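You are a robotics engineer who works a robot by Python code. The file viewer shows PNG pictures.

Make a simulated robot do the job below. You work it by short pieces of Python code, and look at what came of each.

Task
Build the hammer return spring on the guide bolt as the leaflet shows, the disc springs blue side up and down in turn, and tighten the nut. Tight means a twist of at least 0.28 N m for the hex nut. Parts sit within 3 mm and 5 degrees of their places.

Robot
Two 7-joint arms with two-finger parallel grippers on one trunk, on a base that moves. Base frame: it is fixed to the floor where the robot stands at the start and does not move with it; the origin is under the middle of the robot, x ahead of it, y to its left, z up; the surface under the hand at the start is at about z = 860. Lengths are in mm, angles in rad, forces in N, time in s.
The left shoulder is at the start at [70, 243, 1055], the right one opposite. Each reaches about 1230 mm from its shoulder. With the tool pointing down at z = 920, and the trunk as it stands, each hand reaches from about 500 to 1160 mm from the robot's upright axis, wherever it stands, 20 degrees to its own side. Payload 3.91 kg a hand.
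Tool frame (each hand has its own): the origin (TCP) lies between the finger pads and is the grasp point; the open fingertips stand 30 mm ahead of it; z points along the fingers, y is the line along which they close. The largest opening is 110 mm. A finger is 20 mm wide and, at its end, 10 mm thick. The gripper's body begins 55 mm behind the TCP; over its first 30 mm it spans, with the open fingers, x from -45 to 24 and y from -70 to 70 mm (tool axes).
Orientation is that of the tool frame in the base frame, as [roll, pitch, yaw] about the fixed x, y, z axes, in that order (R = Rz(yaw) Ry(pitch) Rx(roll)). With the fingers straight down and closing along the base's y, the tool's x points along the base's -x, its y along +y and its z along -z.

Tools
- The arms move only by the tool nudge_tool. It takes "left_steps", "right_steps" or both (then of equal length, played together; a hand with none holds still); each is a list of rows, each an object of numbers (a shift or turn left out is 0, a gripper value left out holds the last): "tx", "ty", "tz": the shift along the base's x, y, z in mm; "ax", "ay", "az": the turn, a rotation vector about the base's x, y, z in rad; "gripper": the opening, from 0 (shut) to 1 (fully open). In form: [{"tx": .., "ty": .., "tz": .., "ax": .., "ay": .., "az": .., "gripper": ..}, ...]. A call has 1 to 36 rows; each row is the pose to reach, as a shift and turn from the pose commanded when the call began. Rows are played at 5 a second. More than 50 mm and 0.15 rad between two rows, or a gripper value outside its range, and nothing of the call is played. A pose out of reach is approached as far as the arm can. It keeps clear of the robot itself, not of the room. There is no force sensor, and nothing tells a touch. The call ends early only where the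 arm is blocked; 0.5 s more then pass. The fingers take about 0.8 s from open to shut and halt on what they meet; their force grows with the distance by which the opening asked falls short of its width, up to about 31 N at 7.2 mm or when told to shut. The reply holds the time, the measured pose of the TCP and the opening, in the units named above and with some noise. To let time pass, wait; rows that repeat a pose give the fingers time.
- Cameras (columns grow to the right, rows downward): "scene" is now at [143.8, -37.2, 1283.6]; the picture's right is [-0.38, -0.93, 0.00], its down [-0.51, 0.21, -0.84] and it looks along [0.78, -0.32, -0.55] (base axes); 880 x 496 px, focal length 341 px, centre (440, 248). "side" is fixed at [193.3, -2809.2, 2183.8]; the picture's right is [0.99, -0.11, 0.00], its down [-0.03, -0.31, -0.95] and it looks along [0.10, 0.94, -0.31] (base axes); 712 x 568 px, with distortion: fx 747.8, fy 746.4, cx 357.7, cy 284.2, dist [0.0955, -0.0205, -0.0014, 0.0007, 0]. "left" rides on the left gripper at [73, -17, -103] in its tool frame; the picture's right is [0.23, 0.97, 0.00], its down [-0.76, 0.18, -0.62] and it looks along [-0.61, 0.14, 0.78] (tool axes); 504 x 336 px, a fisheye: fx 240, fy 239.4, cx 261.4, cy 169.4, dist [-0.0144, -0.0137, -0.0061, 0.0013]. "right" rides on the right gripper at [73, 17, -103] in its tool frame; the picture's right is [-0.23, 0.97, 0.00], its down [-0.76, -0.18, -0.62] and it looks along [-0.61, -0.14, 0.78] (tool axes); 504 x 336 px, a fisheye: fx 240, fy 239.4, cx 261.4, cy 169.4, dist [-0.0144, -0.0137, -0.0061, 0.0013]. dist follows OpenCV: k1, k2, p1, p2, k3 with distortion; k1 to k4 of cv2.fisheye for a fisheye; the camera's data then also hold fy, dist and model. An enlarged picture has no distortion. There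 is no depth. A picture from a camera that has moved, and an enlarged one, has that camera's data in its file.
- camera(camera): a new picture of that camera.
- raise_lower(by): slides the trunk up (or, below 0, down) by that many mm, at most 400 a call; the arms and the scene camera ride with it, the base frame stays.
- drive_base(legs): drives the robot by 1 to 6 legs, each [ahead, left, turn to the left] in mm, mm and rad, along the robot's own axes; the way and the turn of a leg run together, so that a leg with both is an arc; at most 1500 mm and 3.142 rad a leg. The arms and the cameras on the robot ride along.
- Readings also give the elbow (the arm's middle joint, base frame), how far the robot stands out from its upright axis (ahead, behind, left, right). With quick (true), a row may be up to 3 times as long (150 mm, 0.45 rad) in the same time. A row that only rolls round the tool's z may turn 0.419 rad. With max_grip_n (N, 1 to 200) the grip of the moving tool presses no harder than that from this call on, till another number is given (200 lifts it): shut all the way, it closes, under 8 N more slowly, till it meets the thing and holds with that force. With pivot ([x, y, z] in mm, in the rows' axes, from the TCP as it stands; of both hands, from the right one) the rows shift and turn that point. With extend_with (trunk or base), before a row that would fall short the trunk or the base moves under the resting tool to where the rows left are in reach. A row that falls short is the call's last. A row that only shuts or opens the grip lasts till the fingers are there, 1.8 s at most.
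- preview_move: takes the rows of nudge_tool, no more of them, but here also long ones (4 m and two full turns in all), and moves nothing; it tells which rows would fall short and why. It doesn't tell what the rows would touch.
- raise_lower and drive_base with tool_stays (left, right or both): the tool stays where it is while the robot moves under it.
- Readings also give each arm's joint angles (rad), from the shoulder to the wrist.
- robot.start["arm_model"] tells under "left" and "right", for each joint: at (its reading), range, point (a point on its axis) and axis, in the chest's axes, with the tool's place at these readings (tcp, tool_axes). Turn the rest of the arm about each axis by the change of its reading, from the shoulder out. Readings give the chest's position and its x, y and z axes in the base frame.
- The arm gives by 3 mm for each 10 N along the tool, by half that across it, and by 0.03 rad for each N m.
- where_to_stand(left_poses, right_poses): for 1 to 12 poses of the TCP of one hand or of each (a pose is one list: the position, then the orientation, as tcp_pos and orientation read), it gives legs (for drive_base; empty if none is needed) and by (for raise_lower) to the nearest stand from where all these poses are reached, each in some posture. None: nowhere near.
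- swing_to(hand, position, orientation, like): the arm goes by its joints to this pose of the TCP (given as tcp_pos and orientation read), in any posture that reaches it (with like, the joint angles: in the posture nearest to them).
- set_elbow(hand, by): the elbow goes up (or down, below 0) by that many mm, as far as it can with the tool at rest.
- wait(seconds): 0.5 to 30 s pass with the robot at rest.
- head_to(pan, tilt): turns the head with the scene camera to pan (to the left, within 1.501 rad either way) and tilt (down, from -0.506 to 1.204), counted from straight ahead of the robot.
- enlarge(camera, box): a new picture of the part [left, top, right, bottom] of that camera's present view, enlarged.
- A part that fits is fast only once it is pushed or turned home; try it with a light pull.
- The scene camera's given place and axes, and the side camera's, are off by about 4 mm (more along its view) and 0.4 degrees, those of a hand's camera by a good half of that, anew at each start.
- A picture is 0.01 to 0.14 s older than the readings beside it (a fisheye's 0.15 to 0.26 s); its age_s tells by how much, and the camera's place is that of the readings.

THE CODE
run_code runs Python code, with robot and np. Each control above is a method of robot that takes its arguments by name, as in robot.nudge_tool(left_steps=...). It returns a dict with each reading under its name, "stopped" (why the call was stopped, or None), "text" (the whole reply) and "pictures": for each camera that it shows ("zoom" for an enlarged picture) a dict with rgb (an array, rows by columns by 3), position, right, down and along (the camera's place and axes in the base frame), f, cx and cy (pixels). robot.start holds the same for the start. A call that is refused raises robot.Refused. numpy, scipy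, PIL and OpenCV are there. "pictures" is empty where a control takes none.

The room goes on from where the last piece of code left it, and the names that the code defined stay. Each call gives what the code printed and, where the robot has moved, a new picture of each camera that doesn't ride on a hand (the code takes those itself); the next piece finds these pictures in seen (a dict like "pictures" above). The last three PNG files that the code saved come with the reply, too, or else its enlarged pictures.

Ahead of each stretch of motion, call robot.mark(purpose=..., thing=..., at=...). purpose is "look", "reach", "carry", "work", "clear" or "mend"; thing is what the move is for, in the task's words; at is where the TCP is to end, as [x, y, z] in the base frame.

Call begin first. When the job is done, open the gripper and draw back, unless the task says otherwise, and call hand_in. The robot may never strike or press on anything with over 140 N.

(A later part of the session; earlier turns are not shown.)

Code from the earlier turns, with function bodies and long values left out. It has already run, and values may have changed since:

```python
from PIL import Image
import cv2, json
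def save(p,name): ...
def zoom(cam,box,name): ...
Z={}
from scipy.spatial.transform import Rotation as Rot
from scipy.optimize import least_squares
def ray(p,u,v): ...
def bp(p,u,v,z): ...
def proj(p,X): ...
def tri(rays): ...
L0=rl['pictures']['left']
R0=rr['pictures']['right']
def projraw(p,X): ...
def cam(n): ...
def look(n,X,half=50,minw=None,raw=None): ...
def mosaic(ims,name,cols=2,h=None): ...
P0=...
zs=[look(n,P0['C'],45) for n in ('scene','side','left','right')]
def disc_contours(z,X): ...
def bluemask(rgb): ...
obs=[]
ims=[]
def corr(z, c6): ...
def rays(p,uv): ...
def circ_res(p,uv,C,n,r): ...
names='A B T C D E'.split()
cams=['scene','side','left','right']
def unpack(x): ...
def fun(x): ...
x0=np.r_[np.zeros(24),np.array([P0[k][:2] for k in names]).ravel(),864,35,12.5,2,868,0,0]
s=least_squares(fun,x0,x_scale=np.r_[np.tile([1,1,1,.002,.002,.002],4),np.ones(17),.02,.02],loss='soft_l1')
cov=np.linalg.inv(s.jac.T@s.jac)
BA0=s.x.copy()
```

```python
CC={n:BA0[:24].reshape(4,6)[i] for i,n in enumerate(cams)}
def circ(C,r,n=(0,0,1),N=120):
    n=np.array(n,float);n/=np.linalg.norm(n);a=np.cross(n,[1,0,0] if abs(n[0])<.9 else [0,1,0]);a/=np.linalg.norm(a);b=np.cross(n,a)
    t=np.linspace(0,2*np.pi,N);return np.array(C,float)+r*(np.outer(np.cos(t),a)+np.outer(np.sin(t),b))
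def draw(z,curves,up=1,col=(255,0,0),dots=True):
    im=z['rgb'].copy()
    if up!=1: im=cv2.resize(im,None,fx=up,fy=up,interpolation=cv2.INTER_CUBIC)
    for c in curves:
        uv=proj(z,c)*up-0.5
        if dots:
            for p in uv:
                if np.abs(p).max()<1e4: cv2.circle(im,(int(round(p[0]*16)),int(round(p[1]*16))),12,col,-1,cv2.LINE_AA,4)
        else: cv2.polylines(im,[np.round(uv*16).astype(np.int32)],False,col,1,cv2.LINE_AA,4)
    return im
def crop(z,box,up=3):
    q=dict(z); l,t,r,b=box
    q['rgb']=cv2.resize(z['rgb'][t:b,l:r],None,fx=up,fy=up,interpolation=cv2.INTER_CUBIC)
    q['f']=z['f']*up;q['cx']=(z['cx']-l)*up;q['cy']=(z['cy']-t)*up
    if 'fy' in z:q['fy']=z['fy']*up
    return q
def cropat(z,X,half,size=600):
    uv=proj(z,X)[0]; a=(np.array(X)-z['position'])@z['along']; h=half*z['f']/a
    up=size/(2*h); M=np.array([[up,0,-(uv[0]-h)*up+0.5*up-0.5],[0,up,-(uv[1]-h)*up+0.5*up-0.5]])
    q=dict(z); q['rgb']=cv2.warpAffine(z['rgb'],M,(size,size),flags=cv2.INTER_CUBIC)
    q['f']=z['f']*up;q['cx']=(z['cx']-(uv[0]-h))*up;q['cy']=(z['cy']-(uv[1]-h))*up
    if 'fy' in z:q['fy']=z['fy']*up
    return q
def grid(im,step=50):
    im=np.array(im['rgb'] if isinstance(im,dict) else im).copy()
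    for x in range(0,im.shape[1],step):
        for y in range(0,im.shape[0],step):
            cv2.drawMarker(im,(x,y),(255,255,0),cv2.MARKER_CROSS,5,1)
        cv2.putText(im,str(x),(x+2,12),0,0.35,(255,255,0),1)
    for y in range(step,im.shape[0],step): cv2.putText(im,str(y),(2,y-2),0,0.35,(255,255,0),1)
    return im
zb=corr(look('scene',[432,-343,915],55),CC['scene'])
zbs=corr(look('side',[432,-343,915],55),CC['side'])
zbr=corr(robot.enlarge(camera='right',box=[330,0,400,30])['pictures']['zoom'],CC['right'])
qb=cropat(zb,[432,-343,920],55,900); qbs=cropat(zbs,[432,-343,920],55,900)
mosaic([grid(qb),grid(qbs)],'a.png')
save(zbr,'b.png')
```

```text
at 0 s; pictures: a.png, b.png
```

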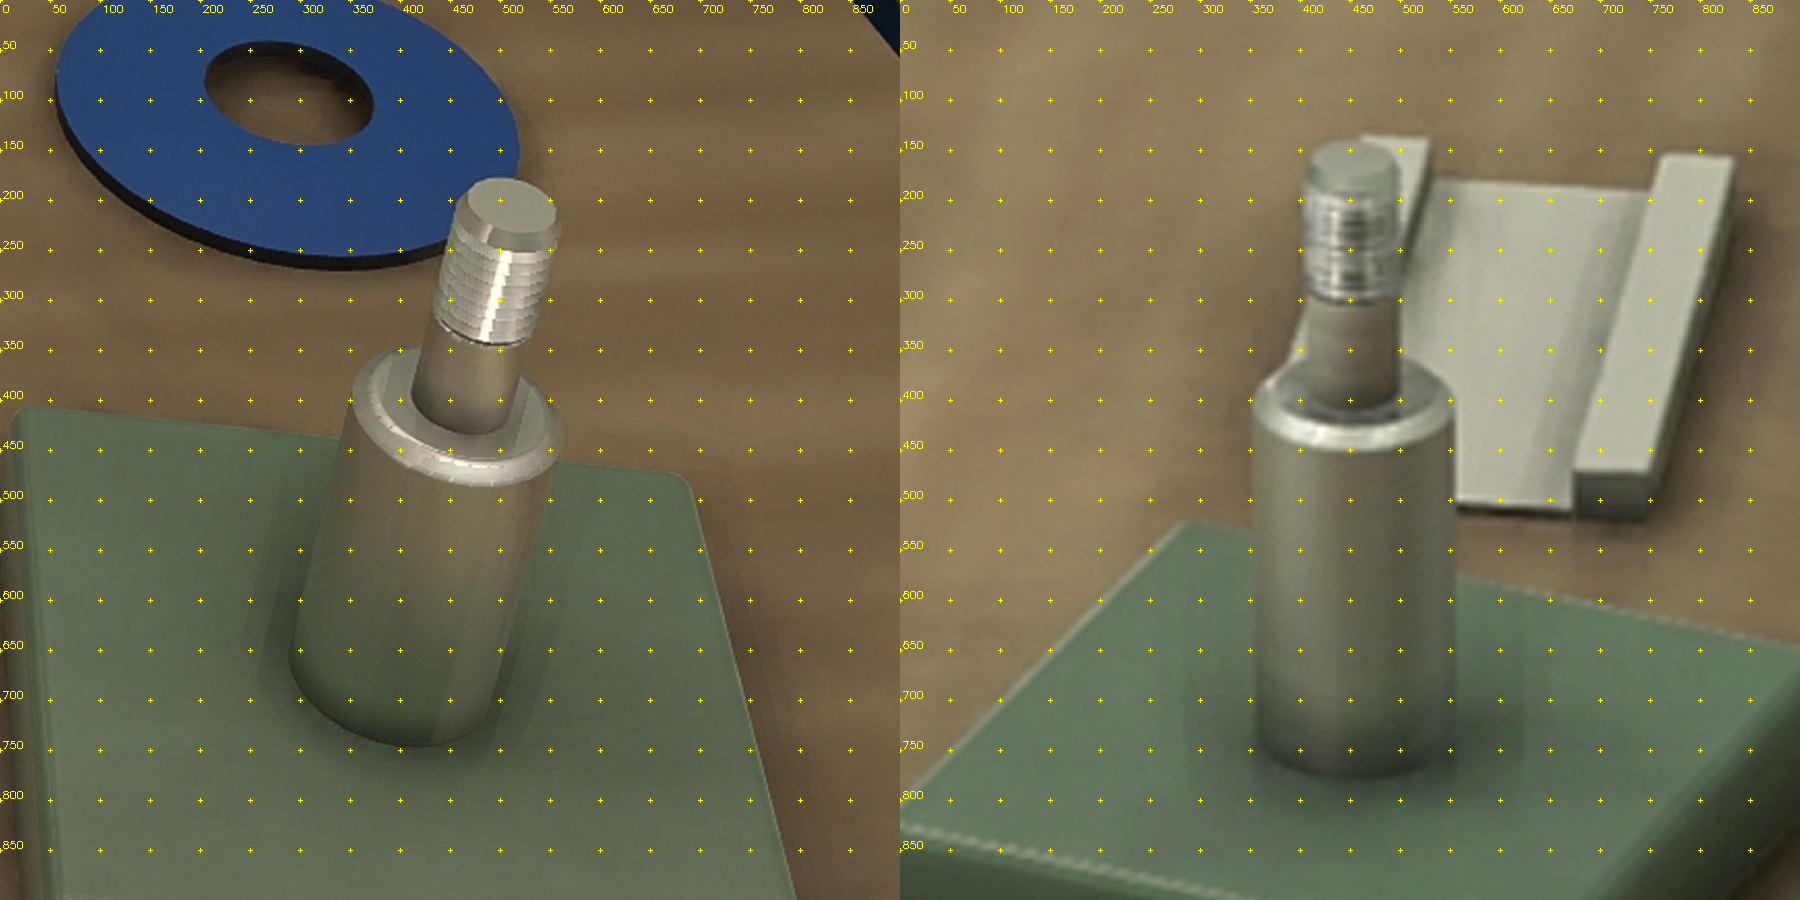

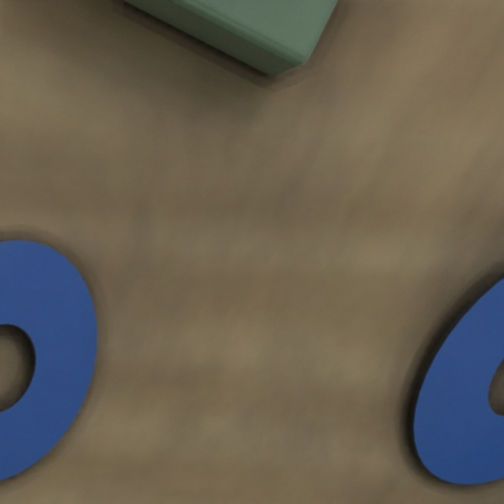

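```python
top,e=tri([ray(qb,512,205),ray(qbs,453,158)]); print('top',top,e)
def z_on_axis(p,u,v,xy):
    o,d=ray(p,u,v); t=((np.array(xy)-o[:2])@d[:2])/(d[:2]@d[:2]); return (o+d*t)[2]
BX=top[:2].copy()
print('shoulder',z_on_axis(qb,460,405,BX),z_on_axis(qbs,453,392,BX))
print('foot',z_on_axis(qb,390,680,BX),z_on_axis(qbs,453,735,BX))
def bolt_curves(BX,zt,zs,zf):
    return [circ([*BX,zt],5,N=40),circ([*BX,zt-2.5],6,N=40),circ([*BX,zt-16],6,N=40),circ([*BX,zs],6,N=40),circ([*BX,zs],10.5,N=60),circ([*BX,zs-2],12.5,N=60),circ([*BX,zf],12.5,N=60)]
cv_=bolt_curves(BX,top[2],top[2]-30,top[2]-74)
xy=BA0[24:36].reshape(6,2)
cv_+=[circ([*xy[1],864.1],35),circ([*xy[1],861.3],35)]
mosaic([draw(qb,cv_),draw(qbs,cv_)],'a.png')
```

```text
top [ 432.3396 -342.8345  959.0932] [np.float64(0.13583697937539838), np.float64(0.1358369793752474)]
shoulder 927.2898589380609 927.6170414320832
foot 879.9415206987412 880.9291582279548
at 0 s; pictures: a.png
```

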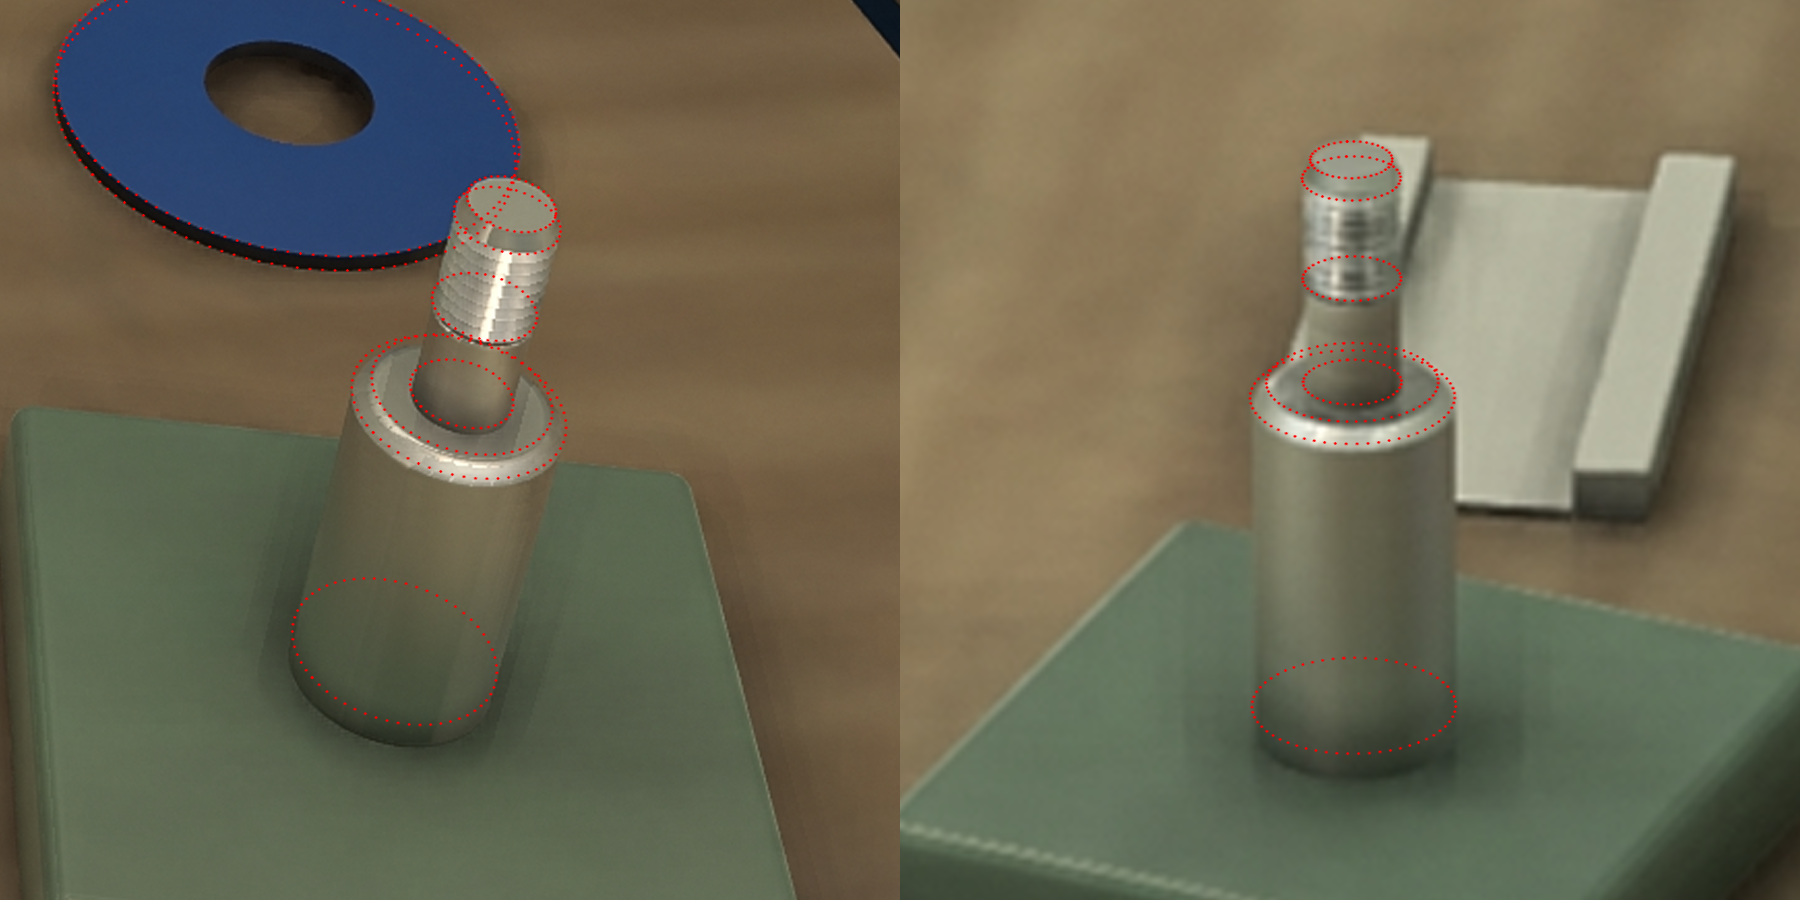

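```python
def views(X,half,ns=('scene','side','left','right'),size=600):
    out=[]
    for n in ns:
        z=corr(look(n,X,half*1.3),CC[n]); out.append(cropat(z,X,half,size))
    return out
Vbr=views([735,-436,866],48,('scene','side','right'))
Vcap=views([710,20,874],48,('scene','side','left'))
mosaic([grid(v) for v in Vbr+Vcap],'a.png',cols=3)
Vw=views([607,45,862],20,('scene','side','left'))
Vn=views([731,165,866],20,('scene','side','left'))
mosaic([grid(v) for v in Vw+Vn],'b.png',cols=3)
```

```text
at 0 s; pictures: a.png, b.png
```

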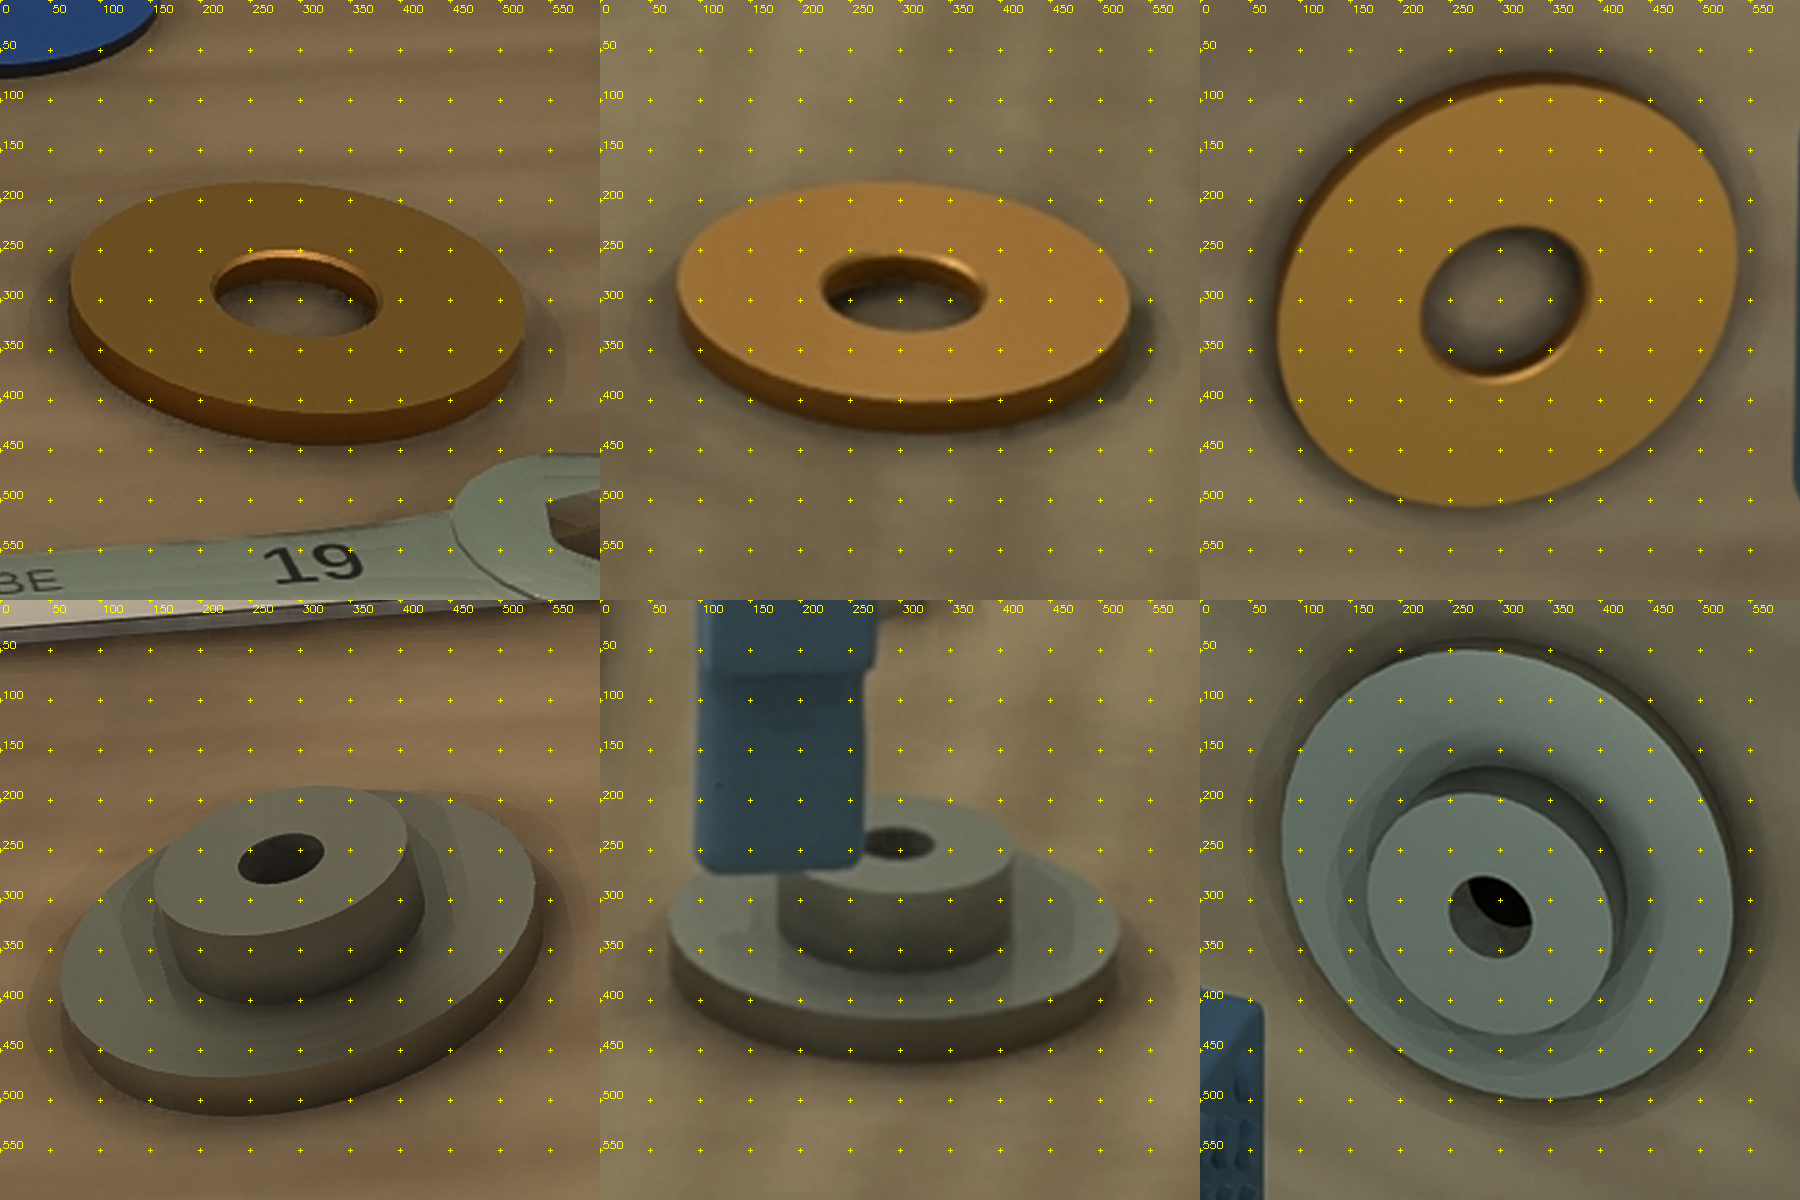

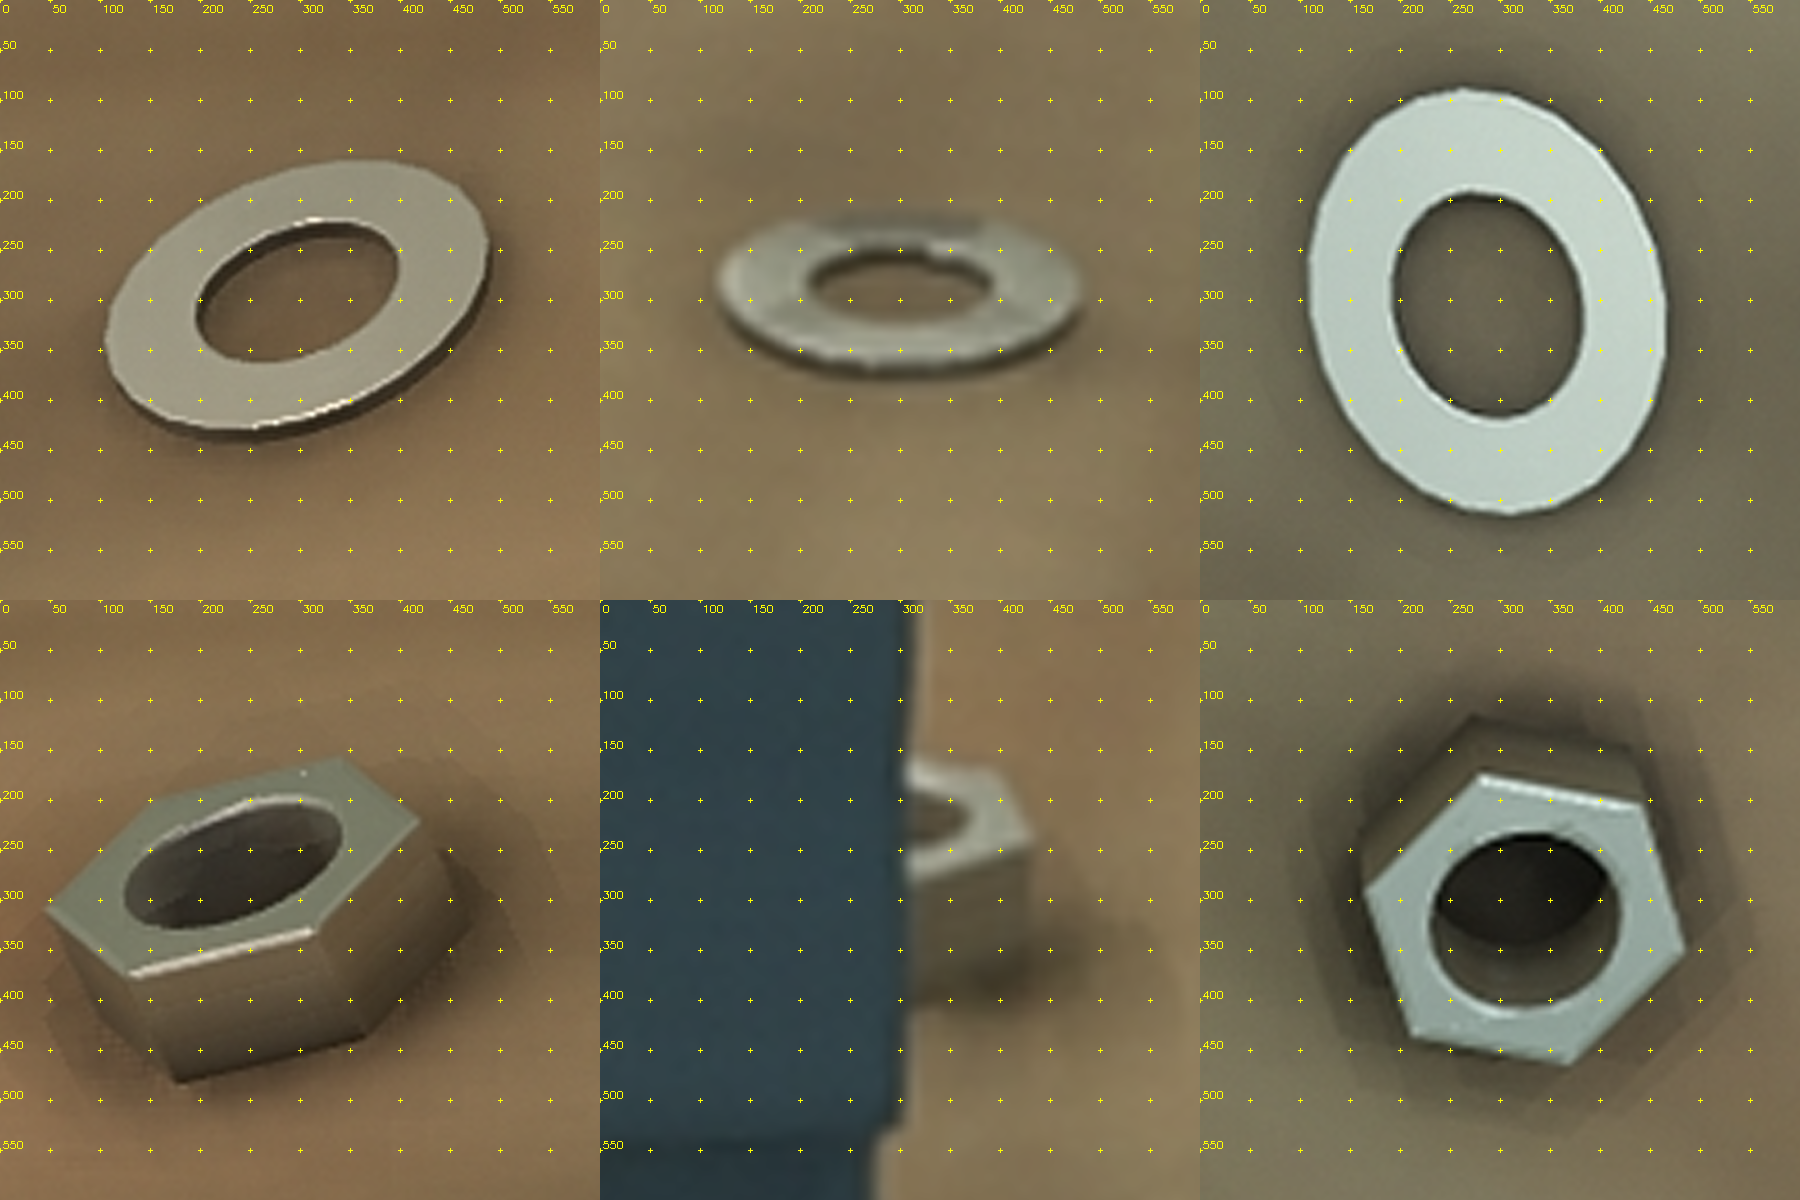

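```python
br,e=tri([ray(Vbr[0],296,294),ray(Vbr[1],304,293),ray(Vbr[2],306,303)]);print('bronze',br,e)
cp,e=tri([ray(Vcap[0],281,258),ray(Vcap[1],296,243),ray(Vcap[2],290,316)]);print('cap',cp,e)
wa,e=tri([ray(Vw[0],298,290),ray(Vw[1],300,286),ray(Vw[2],288,304)]);print('washer',wa,e)
nu,e=tri([ray(Vn[0],233,263),ray(Vn[2],324,321)]);print('nut',nu,e)
corn=[bp(Vn[2],u,v,nu[2]) for u,v in[(280,173),(442,204),(485,352),(372,464),(211,435),(165,290)]]
print([ (np.round(np.hypot(*(c-nu)[:2]),1),np.round(np.degrees(np.arctan2(*(c-nu)[1::-1])),1)) for c in corn])
ZT=861.3
def hexa(C,r,a0,N=8):
    v=[np.array(C)+r*np.array([np.cos(a0+k*np.pi/3),np.sin(a0+k*np.pi/3),0]) for k in range(7)]
    return np.concatenate([np.linspace(v[k],v[k+1],N) for k in range(6)])
a0=np.arctan2(*(corn[0]-nu)[1::-1])
c1=[circ(br,36),circ(br-[0,0,6],36),circ(br,13.5)]
c2=[circ(cp,6.5,N=40),circ(cp,19),circ(cp-[0,0,14],19),circ(cp-[0,0,14],36),circ(cp-[0,0,22],36)]
c3=[circ(wa,12),circ(wa,6.5),circ(wa-[0,0,1.2],12)]
c4=[hexa(nu,10.97,a0),hexa(nu-[0,0,10],10.97,a0),circ(nu,6.2)]
mosaic([draw(v,c1) for v in Vbr]+[draw(v,c2) for v in Vcap],'a.png',cols=3)
mosaic([draw(v,c3) for v in Vw]+[draw(v,c4) for v in Vn],'b.png',cols=3)
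```

```text
bronze [ 735.4953 -435.4145  866.8505] [np.float64(0.145724845447881), np.float64(0.16119962756649225), np.float64(0.22420217662793857)]
cap [709.0764  20.6041 883.5665] [np.float64(0.2236366129207291), np.float64(0.060100709357368755), np.float64(0.20619740121709812)]
washer [606.989   44.6127 863.0443] [np.float64(0.2565222338974746), np.float64(0.18364477459304546), np.float64(0.36789865542700323)]
nut [729.5721 166.479  871.2457] [np.float64(0.5491758997863371), np.float64(0.5491758997862284)]
[(np.float64(11.1), np.float64(-146.0)), (np.float64(10.6), np.float64(153.9)), (np.float64(10.5), np.float64(90.9)), (np.float64(10.8), np.float64(30.3)), (np.float64(11.3), np.float64(-29.7)), (np.float64(11.3), np.float64(-87.8))]
at 0 s; pictures: a.png, b.png
```

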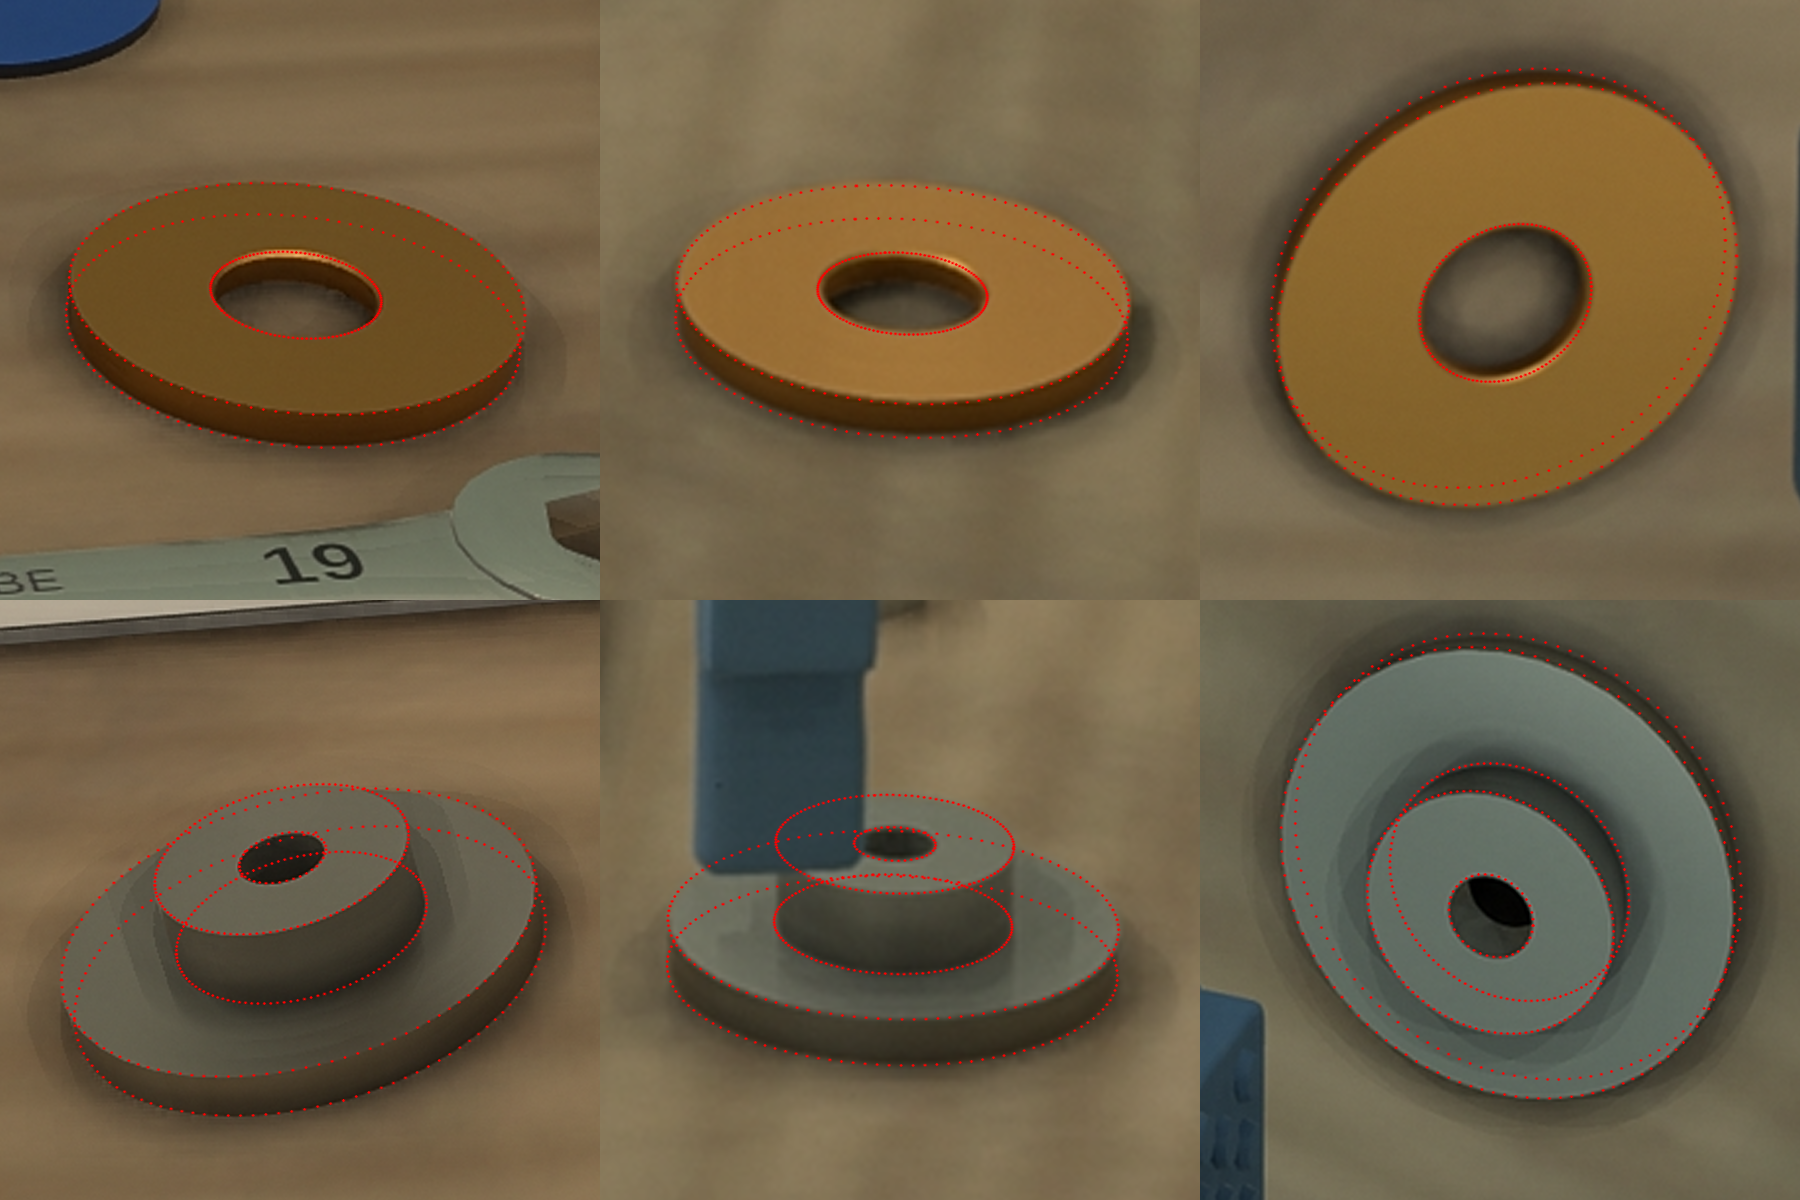

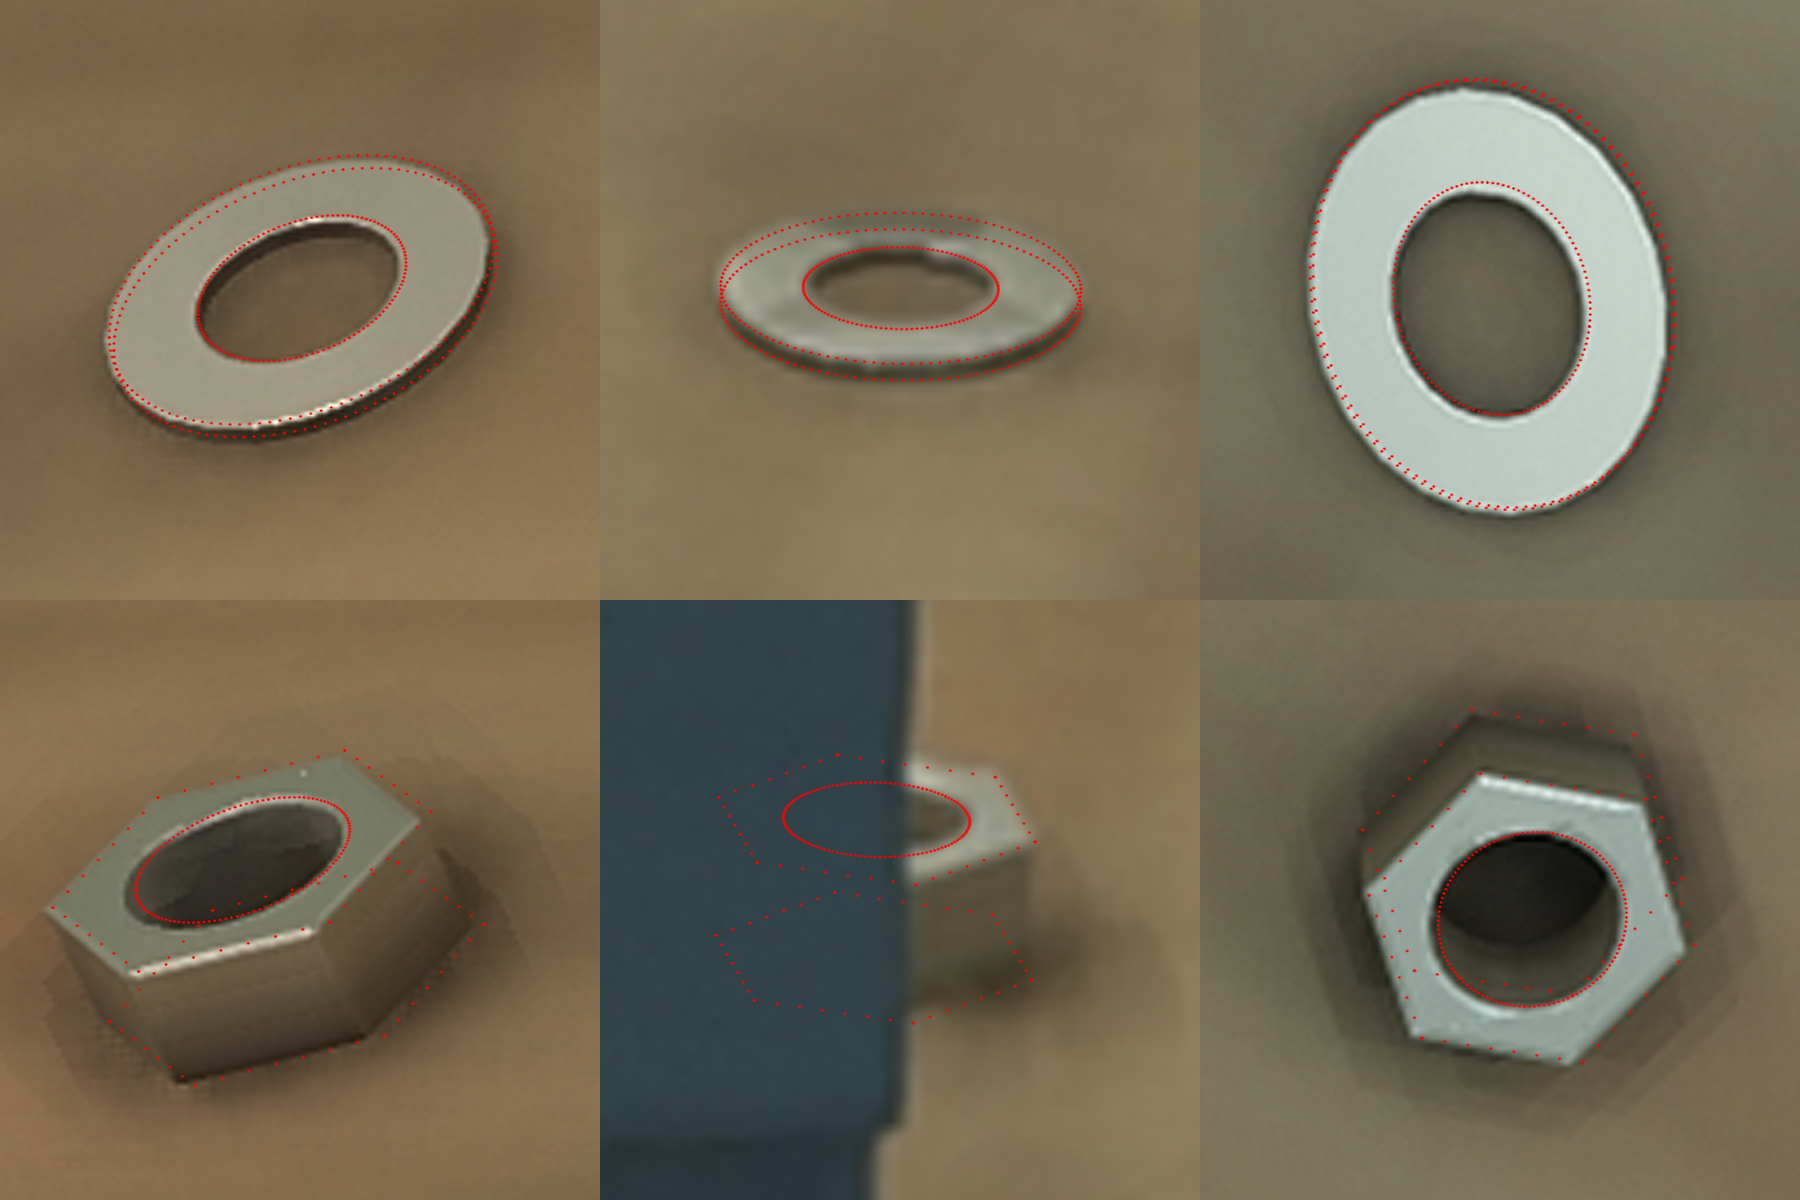

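```python
AM=robot.start['arm_model']
def chest(st):
    return np.array(st['chest position']),np.array(st['chest axes']).T
def fk(h,q,ch=None,all_=False):
    m=AM[h];R=np.eye(3);t=np.zeros(3);pts=[];axs=[]
    for i in range(7):
        a=np.array(m['axis'][i]);a=a/np.linalg.norm(a);p=np.array(m['point'][i])
        pts.append(R@p+t);axs.append(R@a)
        Ri=Rot.from_rotvec(a*(q[i]-m['at'][i])).as_matrix()
        t=R@(p-Ri@p)+t;R=R@Ri
    P=R@np.array(m['tcp'])+t;Rt=R@np.array(m['tool_axes']).T
    c,Rc=ch if ch is not None else CH
    if all_: return Rc@P+c,Rc@Rt,np.array(pts)@Rc.T+c,np.array(axs)@Rc.T
    return Rc@P+c,Rc@Rt
CH=chest(robot.start)
for h in('left','right'):
    P,R,pts,ax=fk(h,robot.start[h+'_joint angles'],all_=True); print(P,robot.start[h+'_tcp_pos'],Rot.from_matrix(R).as_euler('xyz'));print(pts)
def ik(h,P,R,q0,ch=None,wm=0.02):
    rg=np.array(AM[h]['range']);mid=rg.mean(1);hw=(rg[:,1]-rg[:,0])/2
    def f(q):
        p,r=fk(h,q,ch)
        return np.r_[(p-P),300*Rot.from_matrix(r@R.T).as_rotvec(),wm*100*((q-mid)/hw)**3,wm*10*(q-q0)]
    s=least_squares(f,np.clip(q0,rg[:,0]+1e-3,rg[:,1]-1e-3),bounds=(rg[:,0],rg[:,1]))
    return s.x,np.linalg.norm(s.fun[:6])
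def Rdown(yaw=0):  # fingers down, yaw 0 = start orientation
    return Rot.from_euler('z',yaw).as_matrix()@np.diag([-1.,1,-1])
for dz in(0,100,200,300):
    ch=(CH[0]+[0,0,dz],CH[1]); print('dz',dz)
    for h,P in(('right',[432,-343,920]),('right',[432,-343,1010]),('right',[859,-441,891]),('right',[548,-415,891]),('left',[505,-60,891]),('left',[432,-343,990]),('left',[730,166,891])):
        q,e=ik(h,np.array(P),Rdown(),np.array(AM[h]['at']),ch); print(h,P,q.round(2),round(e,1))
# leaflet corners
for (u,v),(a,b) in(((755,437),(459,331)),((727,23),(640,75))):
    pass
zl=corr(robot.enlarge(camera='scene',box=[225,100,455,265])['pictures']['zoom'],CC['scene']); gs=corr(Z['g'],CC['side'])
print('leaf br',tri([ray(zl,755,437),ray(gs,459,329)]),'tr',tri([ray(zl,727,23),ray(gs,639,77)]),'bl',bp(zl,157,483,863))
sc=corr(robot.start['pictures']['scene'],CC['scene'])
print('table front',bp(sc,676,378,861),bp(sc,0,472,861),'back',bp(sc,540,197,861))
```

```text
[ 623.5841  111.6154 1158.7856] [631.3, 108.4, 1154.4] [-3.1416  0.0054 -3.1404]
[[  70.3063  155.998  1055.1096]
 [  70.3048  242.6985 1055.1264]
 [ 198.0231  341.5938 1070.5217]
 [ 513.9828  546.1354 1125.1727]
 [ 571.9079  414.358  1203.7836]
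 [ 622.5635  111.5974 1348.8113]
 [ 622.8484  111.6052 1293.804 ]]
[ 573.8321 -539.2702 1203.8706] [582.4, -543.1, 1196.7] [-3.1384  0.0081 -3.1414]
[[  70.3126 -155.704  1055.1304]
 [  70.3142 -242.3045 1055.1139]
 [  96.0577 -400.2597 1082.1741]
 [ 186.7687 -760.4238 1164.2024]
 [ 320.3585 -711.1775 1245.5822]
 [ 572.37   -538.6683 1393.7934]
 [ 572.7832 -538.7822 1338.8869]]
dz 0
right [432, -343, 920] [ 1.57  1.42 -1.41  2.51 -1.42  1.67 -2.04] 12.3
right [432, -343, 1010] [ 1.9   1.4  -1.52  2.5  -1.23  1.75 -2.02] 0.0
right [859, -441, 891] [ 1.71  0.95 -1.72  1.49 -1.49  1.53 -2.61] 0.0
right [548, -415, 891] [ 1.59  1.41 -1.53  2.27 -1.53  1.61 -2.28] 0.0
left [505, -60, 891] [ 1.84  0.41 -1.77  2.22 -1.43  1.36 -1.37] 0.0
left [432, -343, 990] [ 2.   -0.13 -1.64  1.82 -1.18  1.36 -1.25] 0.0
left [730, 166, 891] [ 1.76  0.78 -1.76  1.9  -1.46  1.47 -2.03] 0.0
dz 100
right [432, -343, 920] [ 1.2   1.42 -1.31  2.51 -1.66  1.56 -2.06] 13.4
right [432, -343, 1010] [ 1.52  1.42 -1.39  2.51 -1.45  1.66 -2.05] 13.4
right [859, -441, 891] [ 1.56  0.95 -1.69  1.49 -1.57  1.44 -2.61] 0.0
right [548, -415, 891] [ 1.34  1.4  -1.49  2.26 -1.69  1.48 -2.28] 0.0
left [505, -60, 891] [ 1.66  0.4  -1.82  2.21 -1.63  1.35 -1.34] 0.0
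left [432, -343, 990] [ 1.82 -0.15 -1.69  1.84 -1.37  1.35 -1.18] 0.0
left [730, 166, 891] [ 1.6   0.77 -1.75  1.89 -1.6   1.41 -2.02] 0.0
dz 200
right [432, -343, 920] [ 1.08  1.4  -1.46  2.5  -1.92  1.42 -2.03] 0.0
right [432, -343, 1010] [ 1.19  1.42 -1.33  2.51 -1.69  1.54 -2.05] 12.3
right [859, -441, 891] [ 1.41  0.93 -1.66  1.44 -1.64  1.34 -2.62] 0.0
right [548, -415, 891] [ 1.15  1.36 -1.49  2.2  -1.84  1.36 -2.27] 0.0
left [505, -60, 891] [ 1.48  0.4  -1.86  2.16 -1.82  1.35 -1.34] 0.0
left [432, -343, 990] [ 1.62 -0.16 -1.75  1.83 -1.57  1.38 -1.15] 0.0
left [730, 166, 891] [ 1.44  0.76 -1.74  1.85 -1.74  1.35 -2.02] 0.0
dz 300
right [432, -343, 920] [ 0.89  1.34 -1.48  2.4  -2.11  1.31 -2.02] 0.0
right [432, -343, 1010] [ 1.06  1.4  -1.46  2.49 -1.94  1.41 -2.02] 0.0
right [859, -441, 891] [ 1.29  0.88 -1.65  1.35 -1.69  1.24 -2.64] 0.0
right [548, -415, 891] [ 1.    1.3  -1.52  2.11 -1.97  1.24 -2.26] 0.0
left [505, -60, 891] [ 1.3   0.4  -1.87  2.07 -2.    1.35 -1.39] 0.0
left [432, -343, 990] [ 1.42 -0.16 -1.8   1.79 -1.76  1.41 -1.17] 0.0
left [730, 166, 891] [ 1.29  0.72 -1.73  1.77 -1.85  1.28 -2.04] 0.0
leaf br (array([ 736.0242, -284.325 ,  866.8043]), [np.float64(1.0812022704956754), np.float64(1.0812022704952255)]) tr (array([ 882.2386, -321.3471, 1124.7671]), [np.float64(1.230976246348692), np.float64(1.2309762463488063)]) bl [839.6516 124.2656 863.    ]
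table front [ 302.8687 -460.7659  861.    ] [497.7892 352.9973 861.    ] back [ 876.6158 -640.5118  861.    ]
at 0 s; pictures: 097_zoom.png
```

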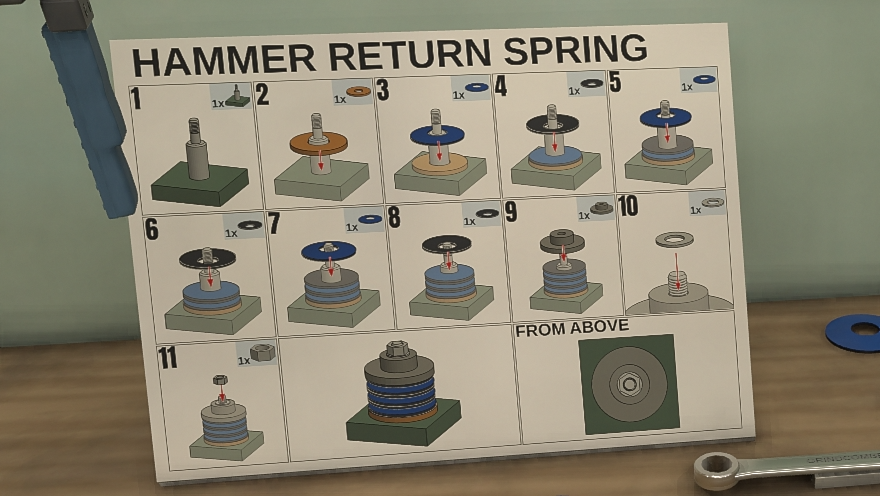

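```python
z1=corr(robot.enlarge(camera='scene',box=[440,150,590,235])['pictures']['zoom'],CC['scene'])
z2=corr(robot.enlarge(camera='side',box=[350,270,510,440])['pictures']['zoom'],CC['side'])
z3=corr(robot.enlarge(camera='right',box=[230,120,400,230])['pictures']['zoom'],CC['right'])
z4=corr(robot.enlarge(camera='side',box=[355,275,450,375])['pictures']['zoom'],CC['side'])
mosaic([grid(z) for z in(z1,z2,z3,z4)],'a.png')
z5=corr(robot.enlarge(camera='scene',box=[0,0,280,200])['pictures']['zoom'],CC['scene']);save(z5,'b.png')
```

```text
at 0 s; pictures: a.png, b.png
```

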